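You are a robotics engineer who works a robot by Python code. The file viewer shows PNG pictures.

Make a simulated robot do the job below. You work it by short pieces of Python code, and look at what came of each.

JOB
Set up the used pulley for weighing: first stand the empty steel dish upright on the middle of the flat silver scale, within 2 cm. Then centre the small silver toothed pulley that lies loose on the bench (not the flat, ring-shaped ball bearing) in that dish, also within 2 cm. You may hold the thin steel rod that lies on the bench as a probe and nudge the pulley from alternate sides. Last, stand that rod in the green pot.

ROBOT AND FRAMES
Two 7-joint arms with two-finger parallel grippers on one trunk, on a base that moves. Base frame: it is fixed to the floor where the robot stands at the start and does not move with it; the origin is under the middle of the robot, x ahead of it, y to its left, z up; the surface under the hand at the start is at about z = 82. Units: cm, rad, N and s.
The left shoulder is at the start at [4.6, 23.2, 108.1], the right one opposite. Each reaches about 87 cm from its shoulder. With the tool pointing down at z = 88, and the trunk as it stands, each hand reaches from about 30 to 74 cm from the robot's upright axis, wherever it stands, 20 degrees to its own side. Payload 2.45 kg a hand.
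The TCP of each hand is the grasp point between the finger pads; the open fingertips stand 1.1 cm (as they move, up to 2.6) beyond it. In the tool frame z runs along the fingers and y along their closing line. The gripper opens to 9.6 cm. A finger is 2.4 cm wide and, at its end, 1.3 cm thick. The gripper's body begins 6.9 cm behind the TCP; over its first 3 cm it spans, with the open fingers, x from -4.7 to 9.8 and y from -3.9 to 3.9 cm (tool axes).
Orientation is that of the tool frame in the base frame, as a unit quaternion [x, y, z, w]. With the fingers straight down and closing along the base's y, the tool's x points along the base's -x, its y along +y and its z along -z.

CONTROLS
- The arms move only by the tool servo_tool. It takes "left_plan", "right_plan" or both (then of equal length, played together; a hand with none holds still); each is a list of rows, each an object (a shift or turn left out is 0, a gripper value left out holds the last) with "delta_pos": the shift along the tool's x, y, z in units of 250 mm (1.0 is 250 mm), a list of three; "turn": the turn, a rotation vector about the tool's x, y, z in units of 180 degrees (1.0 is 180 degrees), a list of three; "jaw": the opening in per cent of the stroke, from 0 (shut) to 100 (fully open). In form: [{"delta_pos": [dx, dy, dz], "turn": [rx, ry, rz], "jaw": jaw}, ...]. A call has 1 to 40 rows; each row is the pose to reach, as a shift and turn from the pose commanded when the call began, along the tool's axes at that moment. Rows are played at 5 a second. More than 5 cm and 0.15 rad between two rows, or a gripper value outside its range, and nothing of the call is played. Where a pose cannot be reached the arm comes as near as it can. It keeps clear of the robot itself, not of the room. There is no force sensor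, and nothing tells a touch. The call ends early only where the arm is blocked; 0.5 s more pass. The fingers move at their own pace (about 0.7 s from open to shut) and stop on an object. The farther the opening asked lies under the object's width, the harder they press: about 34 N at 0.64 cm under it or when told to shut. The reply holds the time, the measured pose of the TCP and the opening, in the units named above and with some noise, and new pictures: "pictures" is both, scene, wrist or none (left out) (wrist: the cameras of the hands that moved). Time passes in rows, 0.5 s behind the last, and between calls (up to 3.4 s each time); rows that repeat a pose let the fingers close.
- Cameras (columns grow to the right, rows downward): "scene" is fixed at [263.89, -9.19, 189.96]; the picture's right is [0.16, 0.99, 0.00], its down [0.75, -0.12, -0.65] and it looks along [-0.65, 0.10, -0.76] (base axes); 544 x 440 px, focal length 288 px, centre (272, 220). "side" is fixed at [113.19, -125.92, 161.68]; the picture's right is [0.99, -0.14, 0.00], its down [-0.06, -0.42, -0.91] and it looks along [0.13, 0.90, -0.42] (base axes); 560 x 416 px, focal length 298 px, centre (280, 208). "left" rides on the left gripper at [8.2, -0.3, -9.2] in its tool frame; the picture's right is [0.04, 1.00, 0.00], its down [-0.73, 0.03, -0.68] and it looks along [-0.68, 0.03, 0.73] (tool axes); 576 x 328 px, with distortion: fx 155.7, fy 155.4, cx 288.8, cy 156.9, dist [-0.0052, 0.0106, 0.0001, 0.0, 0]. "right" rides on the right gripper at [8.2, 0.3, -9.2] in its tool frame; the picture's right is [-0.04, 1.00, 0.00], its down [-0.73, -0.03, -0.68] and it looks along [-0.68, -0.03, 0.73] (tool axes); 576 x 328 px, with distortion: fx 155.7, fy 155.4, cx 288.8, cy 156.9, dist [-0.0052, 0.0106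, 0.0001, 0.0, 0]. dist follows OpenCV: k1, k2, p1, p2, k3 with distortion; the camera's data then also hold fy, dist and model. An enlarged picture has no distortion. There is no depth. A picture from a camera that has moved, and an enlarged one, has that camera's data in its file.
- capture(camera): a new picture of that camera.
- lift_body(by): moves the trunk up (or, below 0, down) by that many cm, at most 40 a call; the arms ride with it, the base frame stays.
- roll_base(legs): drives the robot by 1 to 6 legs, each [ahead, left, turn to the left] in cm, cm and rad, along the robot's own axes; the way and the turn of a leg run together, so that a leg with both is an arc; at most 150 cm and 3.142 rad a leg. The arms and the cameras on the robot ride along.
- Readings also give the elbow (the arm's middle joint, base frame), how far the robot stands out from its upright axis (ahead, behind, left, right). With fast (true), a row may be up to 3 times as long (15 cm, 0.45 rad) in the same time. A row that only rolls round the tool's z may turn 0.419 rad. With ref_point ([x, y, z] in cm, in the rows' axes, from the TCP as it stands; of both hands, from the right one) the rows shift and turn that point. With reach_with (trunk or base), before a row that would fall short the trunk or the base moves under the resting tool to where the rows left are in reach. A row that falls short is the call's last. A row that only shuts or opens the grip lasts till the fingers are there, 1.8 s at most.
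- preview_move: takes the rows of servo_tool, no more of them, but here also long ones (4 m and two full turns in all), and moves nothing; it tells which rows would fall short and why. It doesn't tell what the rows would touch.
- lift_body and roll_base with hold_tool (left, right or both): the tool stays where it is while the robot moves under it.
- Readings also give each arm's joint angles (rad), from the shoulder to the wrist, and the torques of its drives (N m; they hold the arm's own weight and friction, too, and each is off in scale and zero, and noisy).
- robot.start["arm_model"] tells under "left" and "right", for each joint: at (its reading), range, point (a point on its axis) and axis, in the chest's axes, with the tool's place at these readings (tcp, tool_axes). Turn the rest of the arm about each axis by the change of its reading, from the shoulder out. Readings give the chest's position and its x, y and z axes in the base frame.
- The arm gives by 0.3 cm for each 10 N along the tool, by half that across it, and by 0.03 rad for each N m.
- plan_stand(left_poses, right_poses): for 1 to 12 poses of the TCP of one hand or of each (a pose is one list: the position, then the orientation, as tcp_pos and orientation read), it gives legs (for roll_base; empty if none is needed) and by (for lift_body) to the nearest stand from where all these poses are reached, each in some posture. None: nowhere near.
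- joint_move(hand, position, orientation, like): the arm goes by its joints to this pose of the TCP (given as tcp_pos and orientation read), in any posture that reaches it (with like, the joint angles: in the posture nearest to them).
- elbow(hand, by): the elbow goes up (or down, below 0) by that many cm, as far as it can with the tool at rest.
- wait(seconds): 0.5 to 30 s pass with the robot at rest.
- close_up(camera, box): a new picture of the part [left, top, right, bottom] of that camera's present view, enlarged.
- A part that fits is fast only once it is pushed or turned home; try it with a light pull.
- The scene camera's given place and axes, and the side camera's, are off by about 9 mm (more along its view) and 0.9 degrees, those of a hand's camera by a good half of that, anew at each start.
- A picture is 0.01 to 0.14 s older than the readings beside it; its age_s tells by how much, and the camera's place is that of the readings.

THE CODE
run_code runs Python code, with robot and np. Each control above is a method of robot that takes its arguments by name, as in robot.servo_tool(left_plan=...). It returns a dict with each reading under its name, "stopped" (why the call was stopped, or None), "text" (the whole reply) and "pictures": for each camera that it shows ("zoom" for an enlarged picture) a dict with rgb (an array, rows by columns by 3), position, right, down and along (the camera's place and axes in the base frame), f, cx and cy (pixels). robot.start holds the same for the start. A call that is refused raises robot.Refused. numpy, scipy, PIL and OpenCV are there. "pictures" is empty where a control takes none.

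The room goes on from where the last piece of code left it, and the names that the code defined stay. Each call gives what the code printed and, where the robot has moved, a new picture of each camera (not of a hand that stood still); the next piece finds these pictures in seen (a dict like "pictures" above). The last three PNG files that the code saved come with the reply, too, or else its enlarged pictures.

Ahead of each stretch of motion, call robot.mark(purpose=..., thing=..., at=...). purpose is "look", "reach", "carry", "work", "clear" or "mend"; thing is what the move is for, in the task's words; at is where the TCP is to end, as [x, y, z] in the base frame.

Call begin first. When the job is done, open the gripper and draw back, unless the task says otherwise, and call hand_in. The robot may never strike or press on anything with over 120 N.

Request:
begin()

```text
The code runs in /workdir/runs/start0.
clock: 0.0
left_tcp_pos: [42.08, 37.14, 118.34]
left_orientation: [-0.001, 1.0, 0.0, 0.0]
left_grip_width: 9.58
left_joint angles: [-0.11, 2.3, 0.613, 1.607, 2.3, -1.772, 0.433]
left_joint torques: [11.67, 10.1, 6.77, -3.16, -0.02, -0.1, -0.09]
left_elbow: [12.59, 47.9, 131.01]
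right_tcp_pos: [52.13, -4.12, 111.17]
right_orientation: [0.001, 1.0, 0.0, 0.0]
right_grip_width: 9.59
right_joint angles: [2.122, 0.283, -1.492, 1.314, -1.215, 1.854, -2.042]
right_joint torques: [16.71, 1.38, 7.12, -2.72, 0.04, 0.32, 0.0]
right_elbow: [35.28, -29.66, 122.06]
trunk travel left (down, up): [-25.0, 31.7]
robot x, y, heading: [-0.08, -0.25, 0.006]
stands out: [57.1, 28.4, 56.0, 36.7]
chest position: [3.22, 0.22, 108.14]
chest axes: [[0.9916, -0.0002, -0.1294], [0.0, 1.0, -0.0019], [0.1294, 0.0019, 0.9916]]
at 0 s; pictures: scene, right, left, side
```

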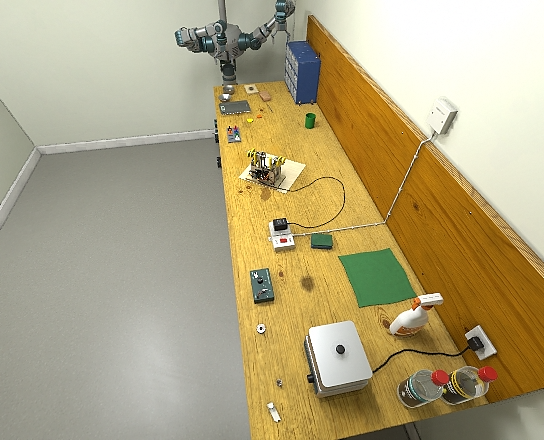

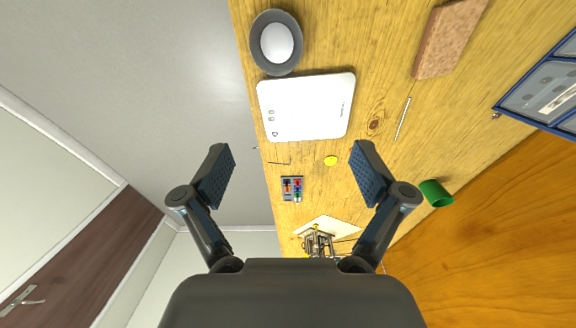

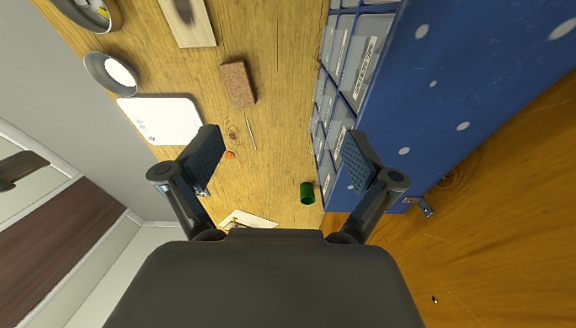

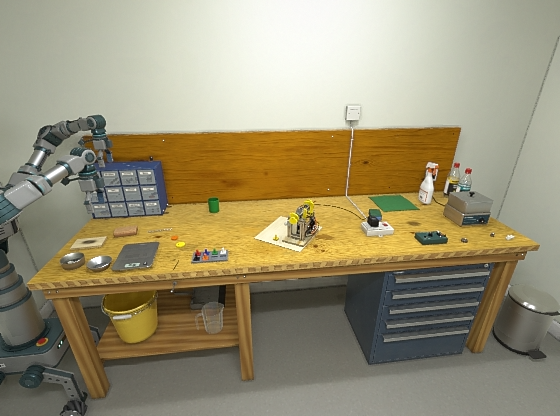

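```python
from PIL import Image
import os
print(robot.start.keys())
print(robot.start['arm_model'])
for k,v in robot.start['pictures'].items():
    print(k,{a:b for a,b in v.items() if a!='rgb'})
r=robot.close_up(camera='side',box=[40,200,200,300]); Image.fromarray(r['pictures']['zoom']['rgb']).save('a.png'); print(r['text'])
r=robot.close_up(camera='scene',box=[200,70,330,150]); Image.fromarray(r['pictures']['zoom']['rgb']).save('b.png')
r=robot.close_up(camera='right',box=[220,0,520,200]); Image.fromarray(r['pictures']['zoom']['rgb']).save('c.png')
print({a:b for a,b in r['pictures']['zoom'].items() if a!='rgb'}, r['pictures']['zoom']['rgb'].shape)
```

```text
dict_keys(['stopped', 'text', 'clock', 'left_tcp_pos', 'left_orientation', 'left_grip_width', 'left_joint angles', 'left_joint torques', 'left_elbow', 'right_tcp_pos', 'right_orientation', 'right_grip_width', 'right_joint angles', 'right_joint torques', 'right_elbow', 'trunk travel left (down, up)', 'robot x, y, heading', 'stands out', 'chest position', 'chest axes', 'pictures', 'arm_model'])
{'left': {'at': [-0.11048, 2.29947, 0.61296, 1.60692, 2.30104, -1.77168, 0.43214], 'range': [[-1.15192, 2.96706], [-0.40143, 2.56563], [-2.56563, 2.56563], [0.03491, 2.51327], [-2.86234, 2.86234], [-2.00713, 2.00713], [-3.00197, 3.00197]], 'point': [[1.52, 15.94, 0.11], [1.51, 23.04, 0.12], [2.24, 30.71, 6.95], [6.54, 47.43, 23.93], [15.52, 45.5, 29.18], [33.96, 36.66, 35.97], [34.69, 36.68, 30.52]], 'axis': [[0.0002, -1.0, -0.0019], [0.9944, 0.0004, -0.1059], [-0.0703, -0.7448, -0.6635], [0.5073, 0.546, -0.6667], [-0.8558, 0.4101, -0.3153], [-0.4138, -0.9085, -0.0584], [-0.1334, -0.0029, 0.9911]], 'slides': [False, False, False, False, False, False, False], 'tcp': [36.72, 36.72, 15.5], 'tool_axes': [[-0.9911, -0.001, -0.1335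], [-0.0014, 1.0, 0.0027], [0.1334, 0.0029, -0.9911]]}, 'right': {'at': [2.12249, 0.28257, -1.49173, 1.31353, -1.21423, 1.85406, -2.04256], 'range': [[-1.15192, 2.96706], [-0.40143, 2.56563], [-2.56563, 2.56563], [0.03491, 2.51327], [-2.86234, 2.86234], [-2.00713, 2.00713], [-3.00197, 3.00197]], 'point': [[1.52, -16.34, 0.05], [1.52, -23.44, 0.04], [9.92, -26.32, 5.25], [30.11, -30.12, 18.07], [36.37, -23.03, 22.81], [44.89, -4.62, 30.08], [45.61, -4.6, 24.62]], 'axis': [[0.0002, -1.0, -0.0019], [0.5278, 0.0017, -0.8494], [0.8158, -0.2796, 0.5063], [-0.5448, -0.0775, 0.835], [0.3953, 0.8544, 0.3372], [-0.8832, 0.4544, -0.1161], [0.1319, 0.0031, -0.9913]], 'slides': [False, False, False, False, False, False, False], 'tcp': [47.61, -4.56, 9.6], 'tool_axes': [[-0.9913, 0.0, -0.1319], [-0.0004, 1.0, 0.0031], [0.1319, 0.0031, -0.9913]]}}
scene {'position': array([263.89,  -9.19, 189.96]), 'right': array([0.1579, 0.9874, 0.    ]), 'down': array([ 0.7472, -0.1195, -0.6537]), 'along': array([-0.6455,  0.1033, -0.7567]), 'f': 287.5, 'cx': 272.0, 'cy': 220.0, 'age_s': 0.035}
right {'position': array([ 43.93,  -3.82, 120.39]), 'right': array([4.190e-02, 9.991e-01, 4.000e-04]), 'down': array([ 0.7345, -0.0311,  0.6778]), 'along': array([ 0.6773, -0.028 , -0.7352]), 'f': 155.7, 'cx': 288.8, 'cy': 156.9, 'fy': 155.4, 'dist': array([-0.0052,  0.0106,  0.0001,  0.    ,  0.    ]), 'model': 'radial', 'age_s': 0.047}
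left {'position': array([ 34.05,  36.72, 127.6 ]), 'right': array([-0.04  ,  0.9992, -0.0014]), 'down': array([0.7344, 0.0304, 0.678 ]), 'along': array([ 0.6776,  0.0261, -0.735 ]), 'f': 155.7, 'cx': 288.8, 'cy': 156.9, 'fy': 155.4, 'dist': array([-0.0052,  0.0106,  0.0001,  0.    ,  0.    ]), 'model': 'radial', 'age_s': 0.035}
side {'position': array([ 113.19, -125.92,  161.68]), 'right': array([ 0.9895, -0.1447,  0.    ]), 'down': array([-0.0609, -0.4164, -0.9071]), 'along': array([ 0.1313,  0.8976, -0.4208]), 'f': 297.5, 'cx': 280.0, 'cy': 208.0, 'age_s': 0.041}
3.50 times; it has an f, cx and cy of its own
{'position': array([ 43.93,  -3.82, 120.39]), 'right': array([4.190e-02, 9.991e-01, 4.000e-04]), 'down': array([ 0.7345, -0.0311,  0.6778]), 'along': array([ 0.6773, -0.028 , -0.7352]), 'f': 255.3, 'cx': 161.6, 'cy': 255.5, 'age_s': 0.047} (326, 576, 3)
at 0 s; pictures: a.png, b.png, c.png
```

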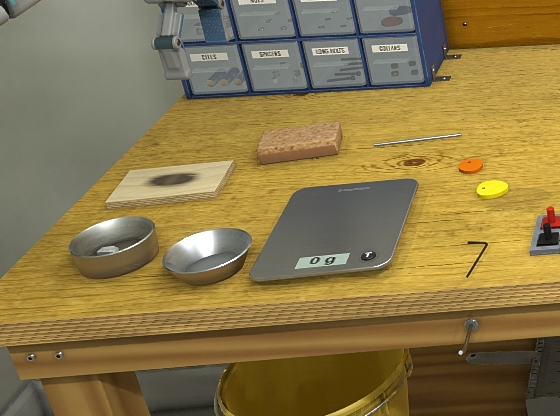

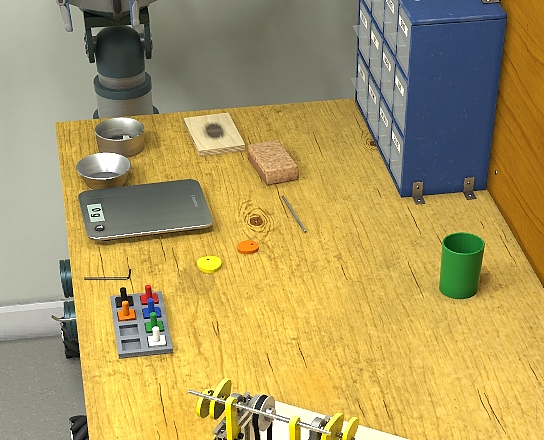

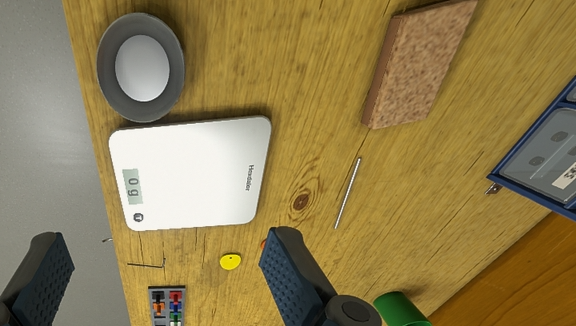

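```python
r=robot.close_up(camera='scene',box=[235,310,335,430]); Image.fromarray(r['pictures']['zoom']['rgb']).save('a.png'); print(r['text'])
r=robot.close_up(camera='side',box=[410,185,550,275]); Image.fromarray(r['pictures']['zoom']['rgb']).save('b.png')
r=robot.close_up(camera='left',box=[30,0,270,170]); Image.fromarray(r['pictures']['zoom']['rgb']).save('c.png')
```

```text
3.67 times; it has an f, cx and cy of its own
at 0 s; pictures: a.png, b.png, c.png
```

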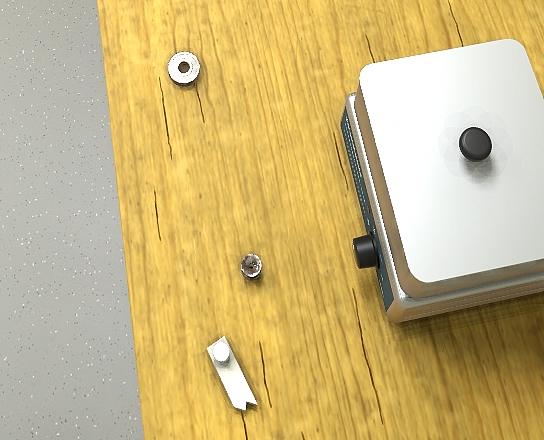

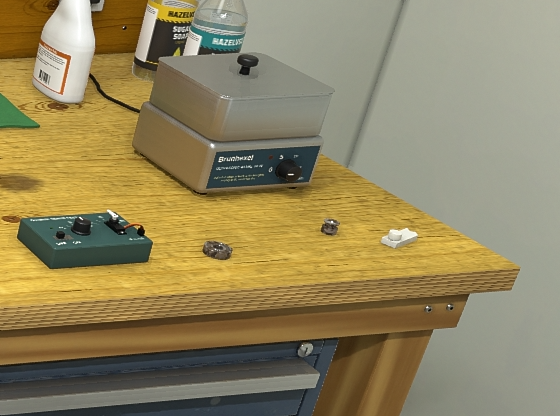

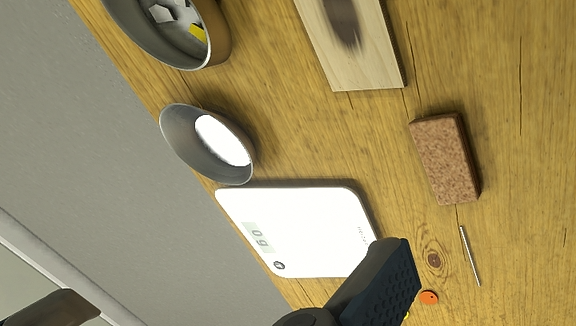

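```python
def zoom(cam,box,name=None,scale=1):
    r=robot.close_up(camera=cam,box=box); p=r['pictures']['zoom']
    if name:
        im=Image.fromarray(p['rgb'])
        if scale!=1: im=im.resize((int(im.width*scale),int(im.height*scale)),Image.LANCZOS)
        im.save(name)
    return p
z1=zoom('scene',[241,312,281,344],'a.png',1.5)
z2=zoom('scene',[260,367,300,399],'b.png',1.5)
z3=zoom('side',[455,220,515,260],'c.png',1.5)
for z in (z1,z2,z3): print({a:b for a,b in z.items() if a!='rgb'})
```

```text
{'position': array([263.89,  -9.19, 189.96]), 'right': array([0.1579, 0.9874, 0.    ]), 'down': array([ 0.7472, -0.1195, -0.6537]), 'along': array([-0.6455,  0.1033, -0.7567]), 'f': 3910.2, 'cx': 421.6, 'cy': -1248.8, 'age_s': 0.035}
{'position': array([263.89,  -9.19, 189.96]), 'right': array([0.1579, 0.9874, 0.    ]), 'down': array([ 0.7472, -0.1195, -0.6537]), 'along': array([-0.6455,  0.1033, -0.7567]), 'f': 3910.2, 'cx': 163.2, 'cy': -1996.8, 'age_s': 0.035}
{'position': array([ 113.19, -125.92,  161.68]), 'right': array([ 0.9895, -0.1447,  0.    ]), 'down': array([-0.0609, -0.4164, -0.9071]), 'along': array([ 0.1313,  0.8976, -0.4208]), 'f': 2776.7, 'cx': -1633.3, 'cy': -90.7, 'age_s': 0.041}
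at 0 s; pictures: a.png, b.png, c.png
```

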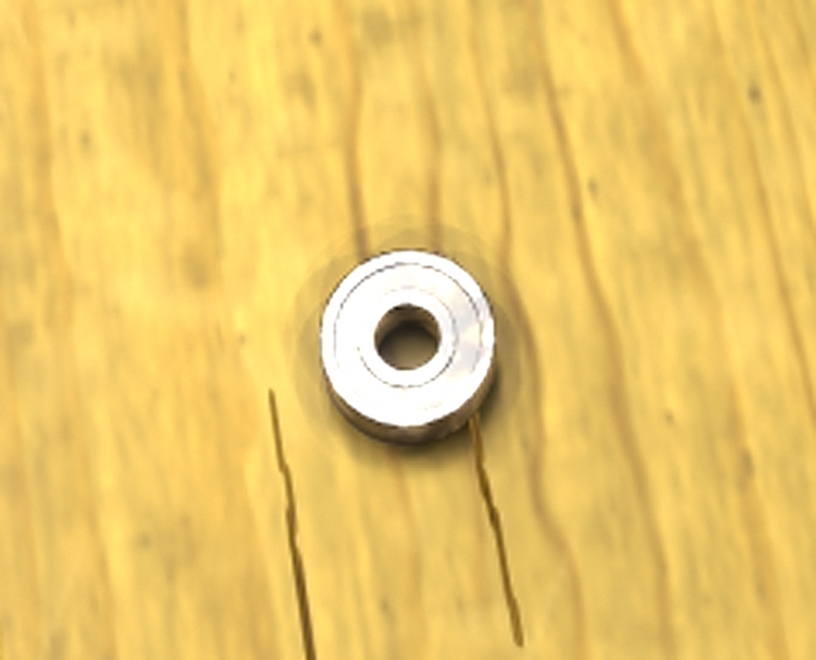

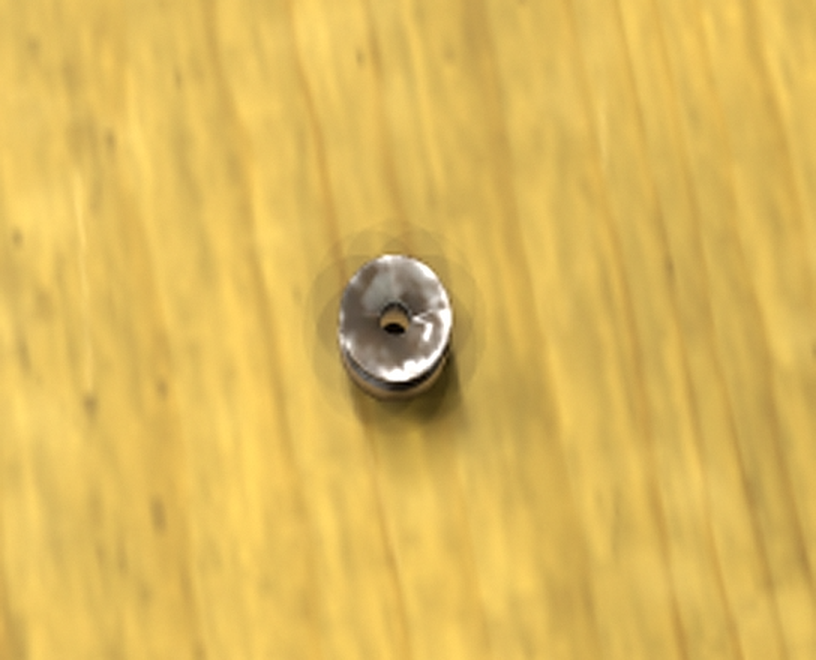

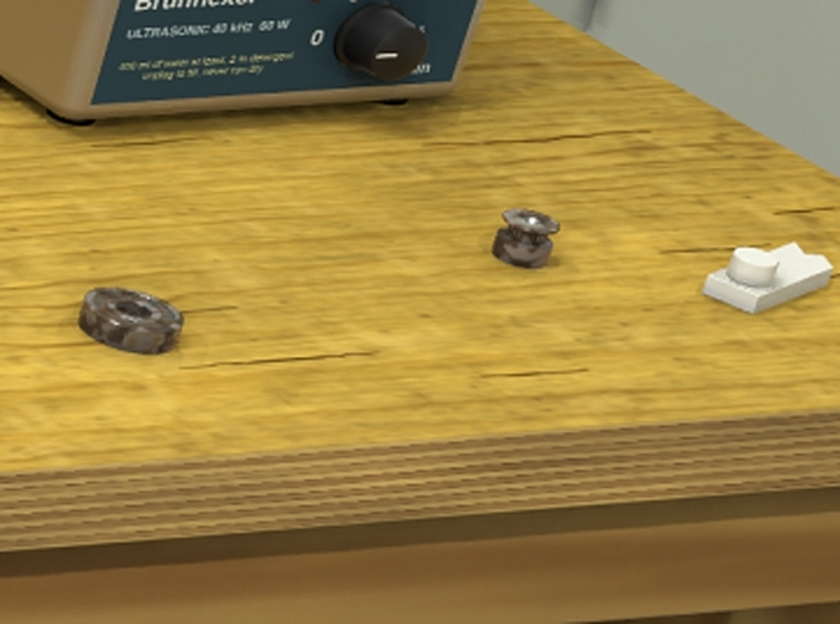

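```python
import cv2
from scipy.spatial.transform import Rotation as R
np.set_printoptions(precision=2,suppress=True)
def ray(p,u,v):
    if 'dist' in p and p.get('dist') is not None:
        K=np.array([[p['f'],0,p['cx']],[0,p.get('fy',p['f']),p['cy']],[0,0,1]])
        x,y=cv2.undistortPoints(np.array([[[u,v]]],float),K,np.array(p['dist'],float))[0,0]
    else:
        x=(u-p['cx'])/p['f']; y=(v-p['cy'])/p['f']
    d=np.array(p['along'])+x*np.array(p['right'])+y*np.array(p['down'])
    return np.array(p['position'],float),d/np.linalg.norm(d)
def onz(p,u,v,z):
    o,d=ray(p,u,v); return o+d*(z-o[2])/d[2]
def tri(*obs):
    A=np.zeros((3,3));b=np.zeros(3);rs=[]
    for p,u,v in obs:
        o,d=ray(p,u,v);M=np.eye(3)-np.outer(d,d);A+=M;b+=M@o;rs.append((o,M))
    X=np.linalg.solve(A,b)
    return X,[round(float(np.linalg.norm(M@(X-o))),2) for o,M in rs]
def proj(p,X):
    d=np.array(X,float)-np.array(p['position']); z=d@np.array(p['along'])
    x=d@np.array(p['right'])/z;y=d@np.array(p['down'])/z
    if 'dist' in p and p.get('dist') is not None:
        k=p['dist'];r2=x*x+y*y;s=1+k[0]*r2+k[1]*r2*r2;x*=s;y*=s
    return np.array([p['cx']+p['f']*x,p['cy']+p.get('fy',p['f'])*y])
print('pulley top',tri((z2,395/1.5,318/1.5),(z3,531/1.5,220/1.5)))
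print('bearing top',tri((z1,408/1.5,337/1.5),(z3,133/1.5,307/1.5)))
S=robot.start['pictures']
sc,sd=S['scene'],S['side']
for n,(u,v) in dict(fl=(214,86),bl=(283,82),fr=(250,439),mid=(232,250)).items(): print(n,onz(sc,u,v,82))
for n,(u,v) in dict(fl=(27,284),fr=(540,243),pot=(214,212)).items(): print(n,onz(sd,u,v,82))
zs=zoom('side',[45,225,185,285],'a.png',2)
zc=zoom('scene',[212,82,292,130],'b.png',2)
zr=zoom('right',[235,0,385,150],'c.png',2)
for z in (zs,zc,zr): print({a:b for a,b in z.items() if a!='rgb'},z['rgb'].shape)
```

```text
pulley top (array([244.13,  -4.69,  83.13]), [1.65, 1.65])
bearing top (array([225.35,  -8.05,  82.86]), [1.37, 1.37])
fl [ 18.93 -18.79  82.  ]
bl [20.61 39.18 82.  ]
fr [256.28 -14.64  82.  ]
mid [186.74 -15.28  82.  ]
fl [ 24.57 -14.28  82.  ]
fr [262.56 -16.84  82.  ]
pot [96.81 44.13 82.  ]
{'position': array([ 113.19, -125.92,  161.68]), 'right': array([ 0.99, -0.14,  0.  ]), 'down': array([-0.06, -0.42, -0.91]), 'along': array([ 0.13,  0.9 , -0.42]), 'f': 1190.0, 'cx': 940.0, 'cy': 20.0, 'age_s': 0.041} (416, 560, 3)
{'position': array([263.89,  -9.19, 189.96]), 'right': array([0.16, 0.99, 0.  ]), 'down': array([ 0.75, -0.12, -0.65]), 'along': array([-0.65,  0.1 , -0.76]), 'f': 1955.1, 'cx': 408.0, 'cy': 995.2, 'age_s': 0.035} (440, 544, 3)
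{'position': array([ 43.93,  -3.82, 120.39]), 'right': array([0.04, 1.  , 0.  ]), 'down': array([ 0.73, -0.03,  0.68]), 'along': array([ 0.68, -0.03, -0.74]), 'f': 339.9, 'cx': 241.6, 'cy': 341.3, 'age_s': 0.047} (326, 576, 3)
at 0 s; pictures: a.png, b.png, c.png
```

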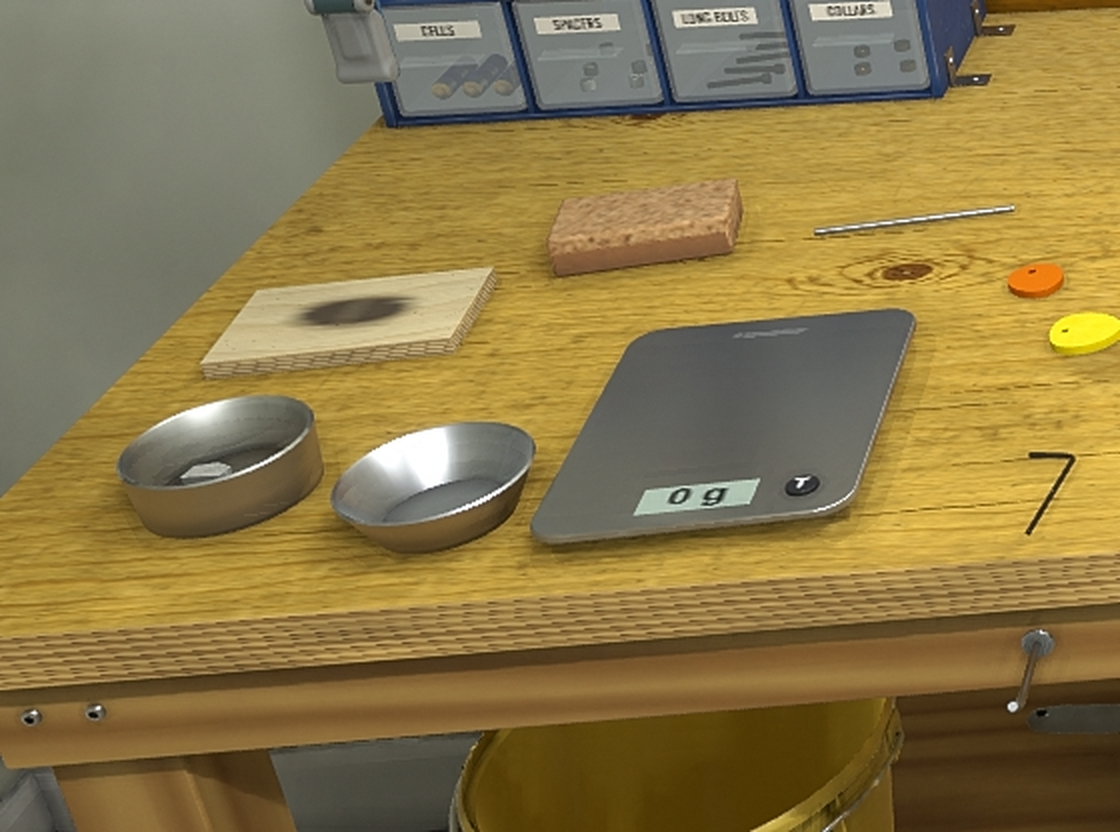

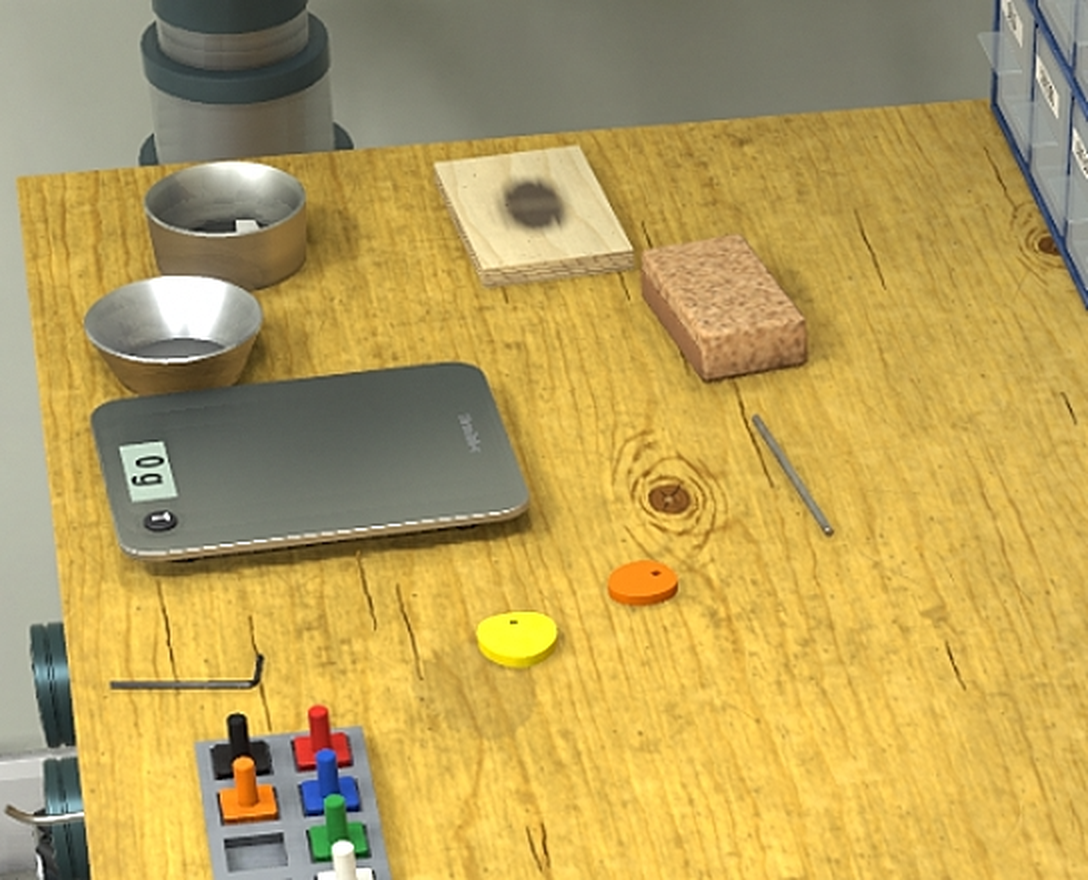

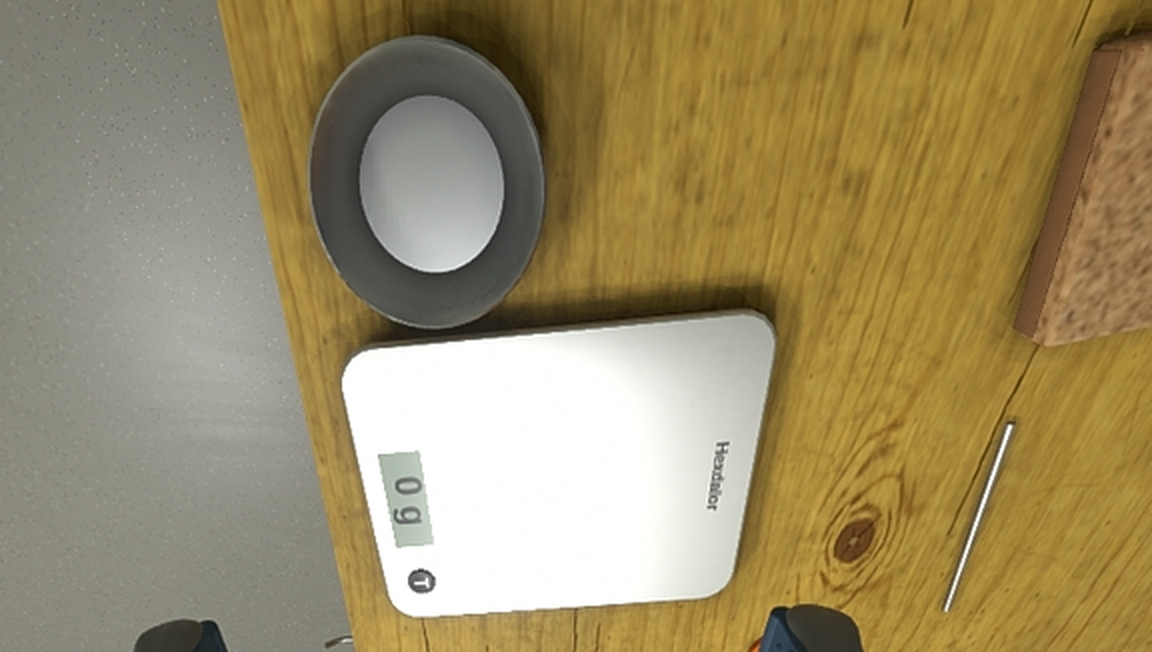

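```python
zl=zoom('left',[70,40,270,170],'a.png',2)
zl2=zoom('left',[215,100,335,215],'b.png',2)
zr2=zoom('right',[350,80,470,220],'c.png',2)
```

```text
at 0 s; pictures: a.png, b.png, c.png
```

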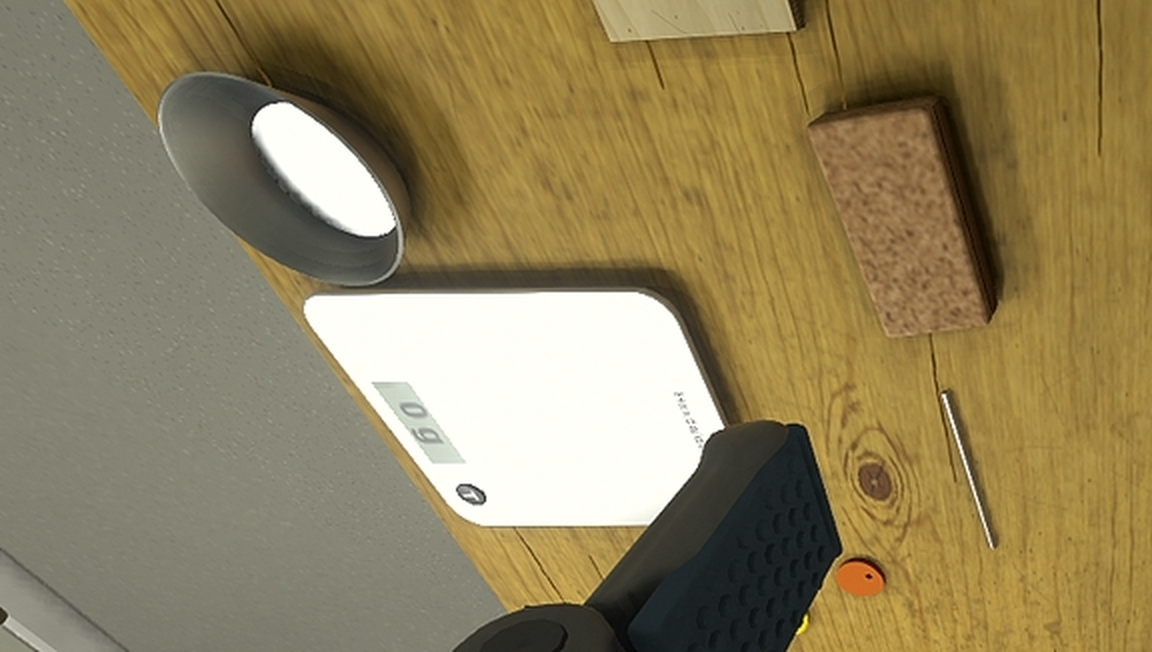

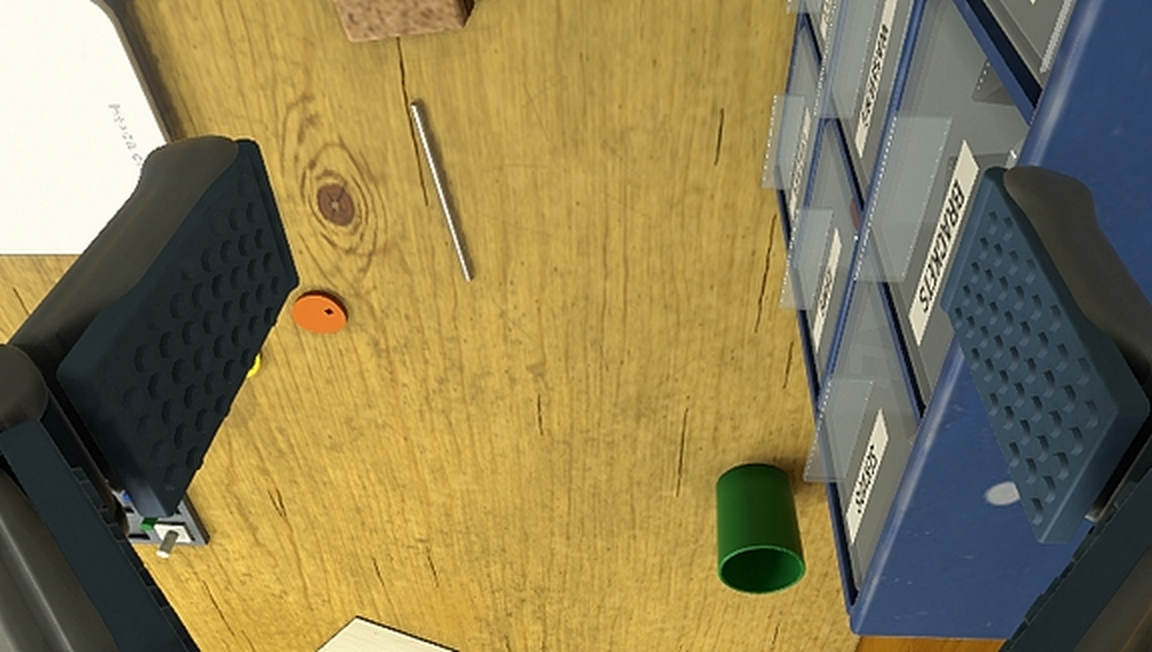

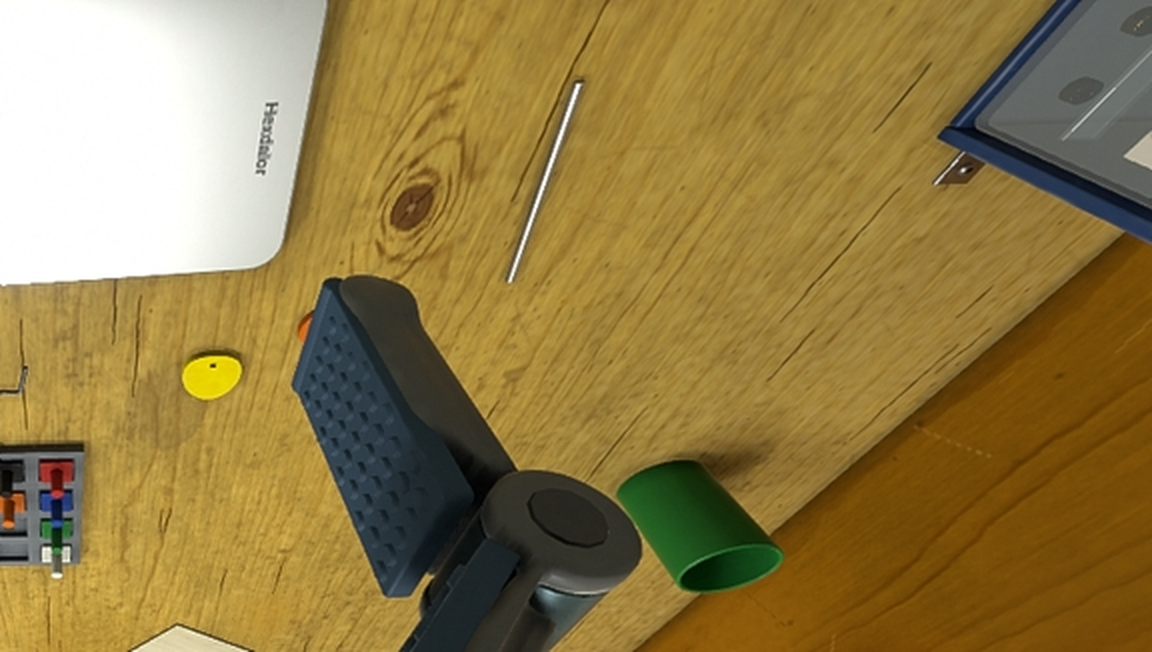

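```python
from scipy.optimize import least_squares
h=lambda p,u,v,s=2:(p,u/s,v/s)
obs={
'knot':[('sd',)+h(zs,908,271),('sc',)+h(zc,668,498),('r',)+h(zr,855,540),('l',)+h(zl,875,481),('l',)+h(zl2,336,204),('r',)+h(zr2,412,207)],
'rodA':[('sd',)+h(zs,815,232),('sc',)+h(zc,756,417),('r',)+h(zr,1010,423),('l',)+h(zl,945,392),('l',)+h(zl2,415,103),('r',)+h(zr2,579,82)],
'rodB':[('sd',)+h(zs,1014,208),('sc',)+h(zc,829,532),('r',)+h(zr,947,611),('l',)+h(zl,993,547),('l',)+h(zl2,470,279),('r',)+h(zr2,510,282)],
'tare':[('sd',)+h(zs,801,483),('sc',)+h(zc,159,519),('r',)+h(zr,421,581),('l',)+h(zl,470,494)],
'd1':[('sd',)+h(zs,633,516),('sc',)+h(zc,119,445),('r',)+h(zr,378,454),('l',)+h(zl,372,382)],
'd2':[('sd',)+h(zs,749,506),('sc',)+h(zc,131,502),('r',)+h(zr,397,547),('l',)+h(zl,432,463)],
'd3':[('sd',)+h(zs,759,479),('sc',)+h(zc,178,497),('r',)+h(zr,433,545),('l',)+h(zl,466,463)],
'd4':[('sd',)+h(zs,647,489),('sc',)+h(zc,163,441),('r',)+h(zr,419,451),('l',)+h(zl,408,382)],
'orange':[('sd',)+h(zs,1032,272),('sc',)+h(zc,656,573),('l',)+h(zl,868,577),('l',)+h(zl2,328,311)],
'yellow':[('sd',)+h(zs,1065,331),('sc',)+h(zc,514,622),('r',)+h(zr2,213,366)],
'pot':[('l',)+h(zl2,762,569),('r',)+h(zr2,731,567)],
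'pulley':[('sc',z2,395/1.5,318/1.5),('sd',z3,531/1.5,220/1.5)],
'bearing':[('sc',z1,408/1.5,337/1.5),('sd',z3,133/1.5,307/1.5)],
}
for k,o in obs.items(): print(k,tri(*[x[1:] for x in o]))
def corr(p,c):
    # c: 3 shift (camera axes), 3 rot (camera axes)
    M=np.array([p['right'],p['down'],p['along']],float).T
    q=dict(p); q['position']=np.array(p['position'])+M@c[:3]
    M2=M@R.from_rotvec(c[3:]).as_matrix()
    q['right'],q['down'],q['along']=M2.T
    return q
cams=['sd','sc','r','l']
sig={'sd':[.5,.5,.8]+[.009]*3,'sc':[.5,.5,.8]+[.009]*3,'r':[.3,.3,.4]+[.005]*3,'l':[.3,.3,.4]+[.005]*3}
def ba(obs,extra=None):
    names=list(obs)
    x0=np.concatenate([np.zeros(24)]+[tri(*[x[1:] for x in obs[k]])[0] for k in names])
    def f(x):
        C={c:x[6*i:6*i+6] for i,c in enumerate(cams)}
        P={k:x[24+3*i:27+3*i] for i,k in enumerate(names)}
        res=[C[c]/sig[c] for c in cams]
        for k in names:
            for c,p,u,v in obs[k]:
                res.append((proj(corr(p,C[c]),P[k])-[u,v])/0.7)
        if extra: res.append(extra(P))
        return np.concatenate(res)
    s=least_squares(f,x0,loss='soft_l1',x_scale='jac')
    C={c:s.x[6*i:6*i+6] for i,c in enumerate(cams)}
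    P={k:s.x[24+3*i:27+3*i] for i,k in enumerate(names)}
    return C,P,s
ex=lambda P:np.array([(P['rodA'][2]-P['knot'][2]-.2)/.05,(P['rodB'][2]-P['knot'][2]-.2)/.05,(P['bearing'][2]-P['knot'][2]-.9)/.2,(P['d1'][2]-P['d3'][2])/.03,(P['d2'][2]-P['d4'][2])/.03,(P['d1'][2]-P['d2'][2])/.03])
C,P,s=ba(obs,ex)
print(s.cost)
for c in C: print(c,C[c][:3],np.degrees(C[c][3:]))
for k in P: print(k,P[k])
```

```text
knot (array([67.38, 17.53, 82.46]), [2.19, 3.39, 1.17, 0.9, 0.89, 1.14])
rodA (array([59.98, 23.48, 82.86]), [2.38, 3.41, 1.06, 1.0, 1.01, 1.11])
rodB (array([72.82, 25.29, 82.82]), [2.23, 3.24, 1.17, 0.93, 0.92, 1.13])
tare (array([ 68.76, -10.33,  84.13]), [1.46, 2.73, 1.53, 1.15])
d1 (array([ 60.36, -11.91,  83.94]), [1.54, 2.91, 1.57, 1.16])
d2 (array([ 66.37, -11.67,  83.87]), [1.42, 2.78, 1.61, 1.09])
d3 (array([66.24, -9.28, 83.97]), [1.46, 2.66, 1.48, 1.12])
d4 (array([60.27, -9.55, 84.01]), [1.64, 2.87, 1.54, 1.18])
orange (array([76.37, 14.68, 82.54]), [1.61, 2.7, 1.12, 1.16])
yellow (array([80.11,  6.57, 83.53]), [1.37, 2.11, 2.09])
pot (array([93.91, 47.39, 90.9 ]), [0.43, 0.43])
pulley (array([244.13,  -4.69,  83.13]), [1.65, 1.65])
bearing (array([225.35,  -8.05,  82.86]), [1.37, 1.37])
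17.52203621203838
sd [ 0.08  0.08 -0.1 ] [ 0.5  -0.89 -0.47]
sc [-0.08 -0.24  0.05] [-0.15  0.8   0.74]
r [-0.16 -0.3   0.06] [ 0.06 -0.08 -0.59]
l [0.21 0.36 0.04] [ 0.09 -0.1  -0.24]
knot [66.85 18.23 82.57]
rodA [59.53 24.2  82.77]
rodB [72.31 26.03 82.79]
tare [67.84 -8.99 84.44]
d1 [ 59.53 -10.58  84.26]
d2 [ 65.46 -10.32  84.26]
d3 [65.34 -7.96 84.27]
d4 [59.44 -8.26 84.28]
orange [75.4  16.17 83.11]
yellow [78.89  8.28 83.08]
pot [93.93 47.6  90.47]
pulley [243.45  -2.93  84.03]
bearing [224.75  -6.15  83.46]
at 0 s; pictures: none, as the robot has not moved
```

```python
cz=lambda c,p:corr(p,C[c])
rim={'sd':(zs,[(332,496),(536,445),(476,423),(380,527),(440,519),(500,491),(360,457),(410,433)]),
'sc':(zc,[(85,325),(262,318),(174,277),(174,361),(110,291),(238,346)]),
'r':(zr,[(309,175),(544,180),(420,36),(435,328),(345,70),(510,85),(340,273),(520,270)]),
'l':(zl,[(159,115),(205,72),(403,240),(358,286),(215,215),(300,105)])}
def circfit(data,x0):
    def f(x):
        res=[]
        for c,(p,pts) in data.items():
            for u,v in pts:
                X=onz(cz(c,p),u/2,v/2,x[2]); res.append(np.hypot(*(X[:2]-x[:2]))-x[3])
        return res
    s=least_squares(f,x0,loss='soft_l1',f_scale=.1); return s.x,s.fun
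print(circfit(rim,[45,-8,86,5]))
fl={'r':(zr,[(360,180),(504,182),(431,96),(434,272)]),'l':(zl,[(252,125),(278,102),(376,237),(320,212)]),'sd':(zs,[(460,479),(410,497)]),'sc':(zc,[(180,338)])}
print(circfit(fl,[45,-8,83,3]))
for u,v in [(380,346),(740,310),(775,345),(735,570),(700,599),(420,617),(388,590),(342,385)]: print(onz(cz('r',zr),u/2,v/2,84.27))
print()
for u,v in [(330,293),(630,291),(685,335),(500,526),(640,524),(310,325),(445,505)]: print(onz(cz('l',zl),u/2,v/2,84.27))
pot={'l':(zl2,[(719,566),(805,566),(762,545),(762,593)]),'r':(zr2,[(678,580),(783,555),(730,546),(730,589)])}
print(circfit(pot,[94,47,90,3]))
zp=zoom('side',[195,188,235,218],'a.png',1)
zp2=zoom('scene',[292,105,332,137],'b.png',1)
zd=zoom('side',[80,245,120,275],'c.png',1.5)
```

```text
(array([48.01, -6.71, 85.43,  4.94]), array([-0.07,  0.08, -0.08,  0.13,  0.18, -0.04,  0.22,  0.25, -0.04,
       -0.02, -0.01, -0.07,  0.13,  0.05, -0.03, -0.06, -0.01,  0.05,
        0.01, -0.04, -0.03, -0.19, -0.09, -0.02,  0.02,  0.06, -0.07,
        0.01]))
(array([48.04, -6.64, 82.73,  3.23]), array([ 0.04, -0.05, -0.04,  0.  ,  0.03,  0.02,  0.07, -0.45,  0.07,
       -0.04,  0.  ]))
[54.04 -9.69 84.27]
[53.01  7.66 84.27]
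[54.63  9.71 84.27]
[67.69 10.55 84.27]
[69.83  8.78 84.27]
[70.74 -9.35 84.27]
[ 68.53 -11.19  84.27]
[ 55.83 -11.89  84.27]

[53.99 -9.36 84.27]
[53.12  7.73 84.27]
[55.63  9.89 84.27]
[70.71 -8.56 84.27]
[70.06  1.51 84.27]
[ 55.98 -11.81  84.27]
[ 68.98 -11.42  84.27]
(array([94.25, 47.63, 90.41,  3.35]), array([ 0.  , -0.02, -0.06,  0.19, -0.14, -0.  ,  0.44, -0.03]))
at 0 s; pictures: a.png, b.png, c.png
```

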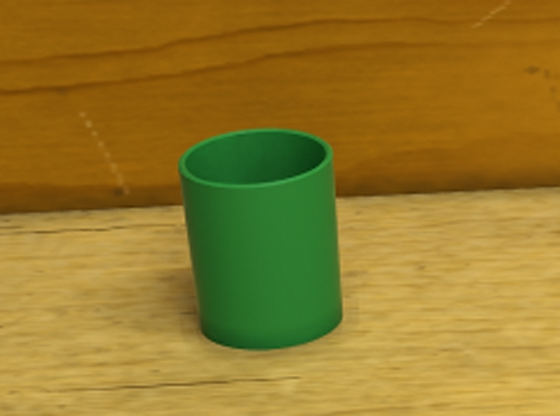

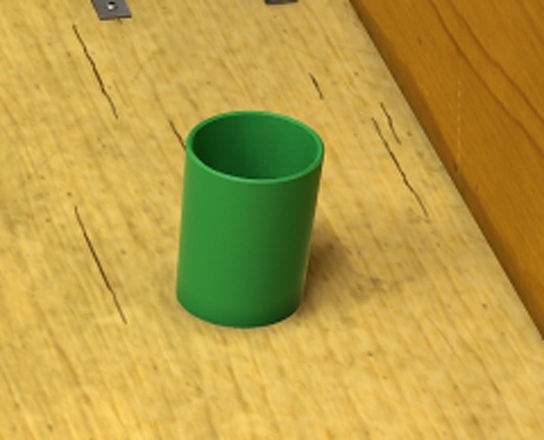

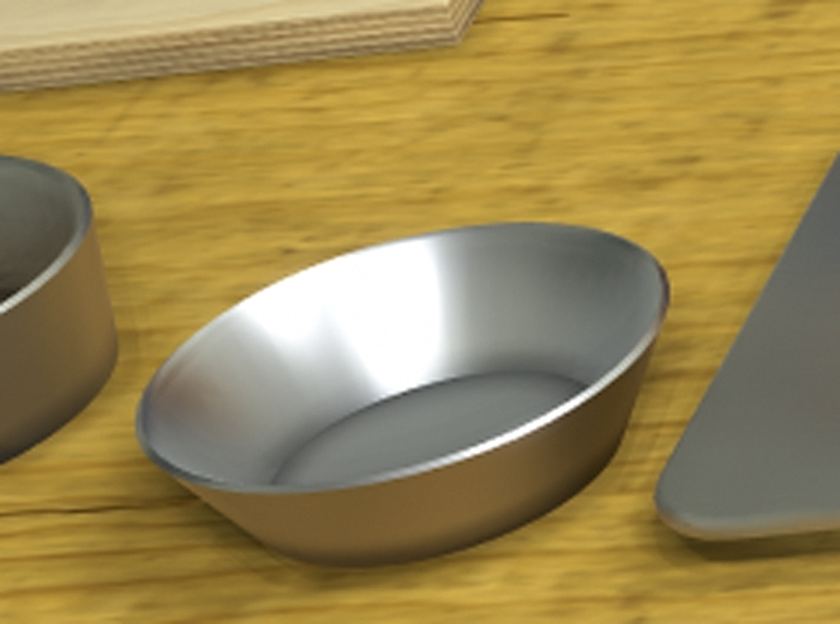

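```python
from scipy.spatial.transform import Slerp
from scipy.interpolate import CubicSpline, PchipInterpolator
last=dict(robot.start)
def upd(r):
    global last
    last={**last,**{k:v for k,v in r.items() if k!='pictures'}}
    return r
def pose(hand):
    return np.array(last[hand+'_tcp_pos'],float),R.from_quat(last[hand+'_orientation'])
def rot_zx(z,x):
    z=np.array(z,float);z/=np.linalg.norm(z);x=np.array(x,float);x-=z*(x@z);x/=np.linalg.norm(x)
    return R.from_matrix(np.array([x,np.cross(z,x),z]).T)
cmd={}
def path(p0,R0,wps,vmax=3.5,wmax=0.12,n=None,ease=True):
    # wps: list of (pos,rot); smooth curve through them, eased
    Ps=[np.array(p0,float)]+[np.array(w[0],float) for w in wps]; Rs=[R0]+[w[1] for w in wps]
    d=[max(np.linalg.norm(Ps[i+1]-Ps[i])/vmax,(Rs[i].inv()*Rs[i+1]).magnitude()/wmax,1e-3) for i in range(len(wps))]
    t=np.concatenate([[0],np.cumsum(d)])
    cs=PchipInterpolator(t,np.array(Ps)); sl=Slerp(t,R.concatenate(Rs))
    if n is None: n=max(2,int(np.ceil(t[-1]*1.25))+1)
    u=np.arange(1,n+1)/n
    if ease:
        a=0.22; g=np.linspace(0,1,1001); v=np.minimum(1,np.minimum(g/a,(1-g)/a))+0.05; S_=np.concatenate([[0],np.cumsum((v[1:]+v[:-1])/2)]); u=np.interp(u,g,S_/S_[-1])
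    tt=np.clip(u*t[-1],0,t[-1])
    return [(cs(x),sl(x)) for x in tt]
def rows(p0,R0,poses,jaw=None):
    out=[]
    for i,(p,Rr) in enumerate(poses):
        row={'delta_pos':(R0.inv().apply(p-p0)/25).tolist(),'turn':((R0.inv()*Rr).as_rotvec()/np.pi).tolist()}
        j=jaw[i] if isinstance(jaw,(list,np.ndarray)) else jaw
        if j is not None: row['jaw']=float(j)
        out.append(row)
    return out
def start_pose(hand): return cmd.get(hand) or pose(hand)
def show(r,hand):
    print('stopped',r['stopped'],'| t',r['clock'],'| tcp',np.array(r[hand+'_tcp_pos']),'q',r[hand+'_orientation'],'w',r[hand+'_grip_width'])
    print(' joints',r[hand+'_joint angles'],'torq',r[hand+'_joint torques'],'elbow',r[hand+'_elbow'],'base',r['robot x, y, heading'],'chest',r['chest position'])
def play(hand,poses,jaw=None,**kw):
    p0,R0=start_pose(hand)
    r=upd(robot.servo_tool(**{hand+'_plan':rows(p0,R0,poses,jaw)},**kw))
    if r['stopped']: cmd.pop(hand,None); print(r['text'])
    else: cmd[hand]=poses[-1]
    show(r,hand); return r
def mk(hand,wps,**kw): return path(*start_pose(hand),wps,**kw)
def prev(hand,poses):
    p0,R0=start_pose(hand)
    r=robot.preview_move(**{hand+'_plan':rows(p0,R0,poses)}); print(r['text']); return r
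a=np.radians(30); zt=np.array([0,np.sin(a),-np.cos(a)]); Rd=rot_zx(zt,[-1,0,0])
rimP=np.array([48.0,-6.7-4.88,85.43]); G=rimP+(1.5-2.5)*zt; pre=G-5.5*zt
ps=mk('right',[(pre,Rd)]); print(len(ps),G,pre)
prev('right',[(pre,Rd),(G,Rd),(G+[0,0,5],Rd),(G+[13.9,6,5],Rd),(G+[13.9,6,1.7],Rd)])
zb=zoom('side',[0,290,140,416],'a.png',1.5)
zf=zoom('right',[160,120,430,280],'b.png',2)
```

```text
10 [ 48.   -12.08  86.3 ] [ 48.   -14.83  91.06]
every row is in reach
at 0 s; pictures: scene, side, a.png, b.png
```

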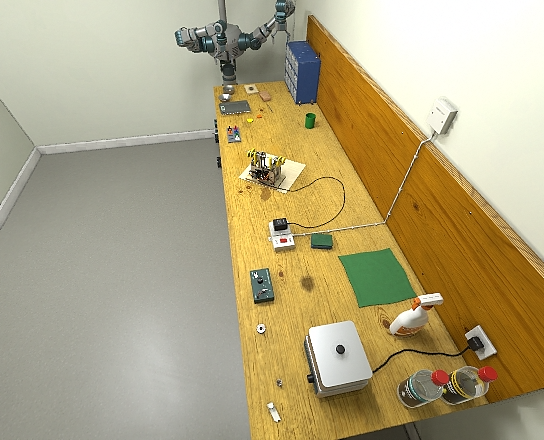

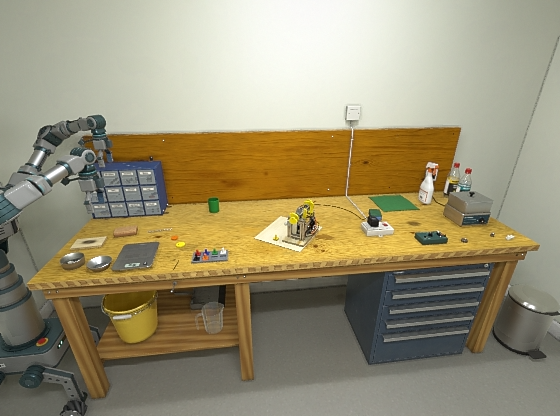

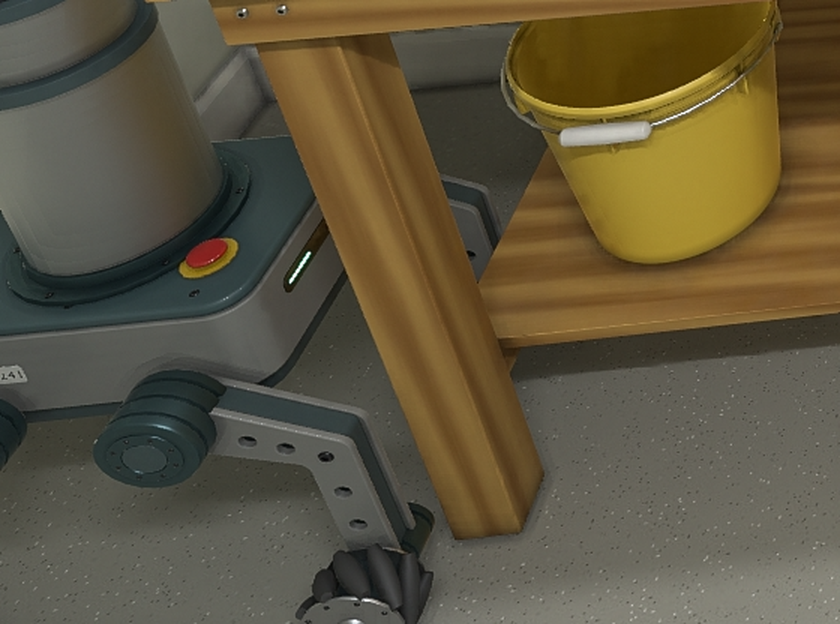

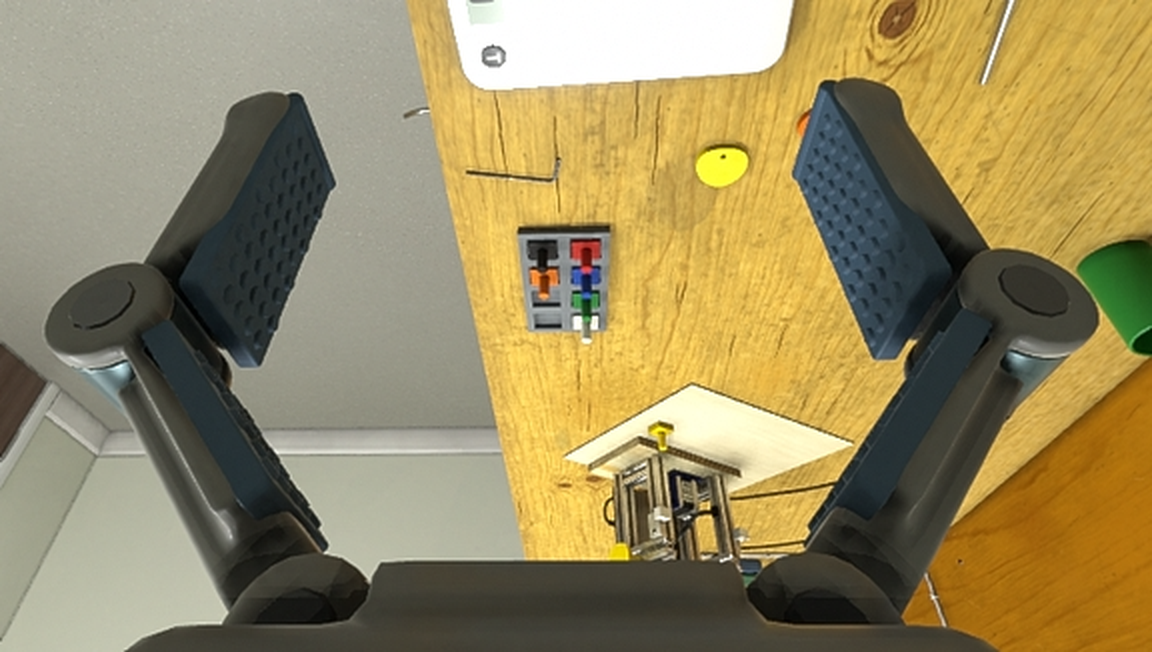

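```python
poseF0=pose('right')
robot.mark(purpose='reach',thing='empty steel dish',at=G.tolist())
n=len(ps)
r=play('right',ps,jaw=list(np.maximum(26,np.linspace(90,10,n))))
zg=zoom('right',[170,40,410,240],'a.png',2); poseG=pose('right')
zsd=zoom('side',[60,205,160,280],'b.png',1.5)
zsc=zoom('scene',[195,62,265,118],'c.png',1.5)
```

```text
stopped None | t 3.4 | tcp [ 47.76 -14.89  91.26] q [0.001, 0.966, 0.259, -0.001] w 2.43
 joints [1.665, 0.958, -1.492, 1.925, -1.26, 1.199, -2.224] torq [13.35, 1.47, 8.8, -0.15, 0.45, -0.05, 0.06] elbow [26.85, -49.82, 107.77] base [-0.08, -0.25, 0.006] chest [2.99, 0.0, 108.32]
at 3 s; pictures: scene, right, side, a.png, b.png, c.png
```

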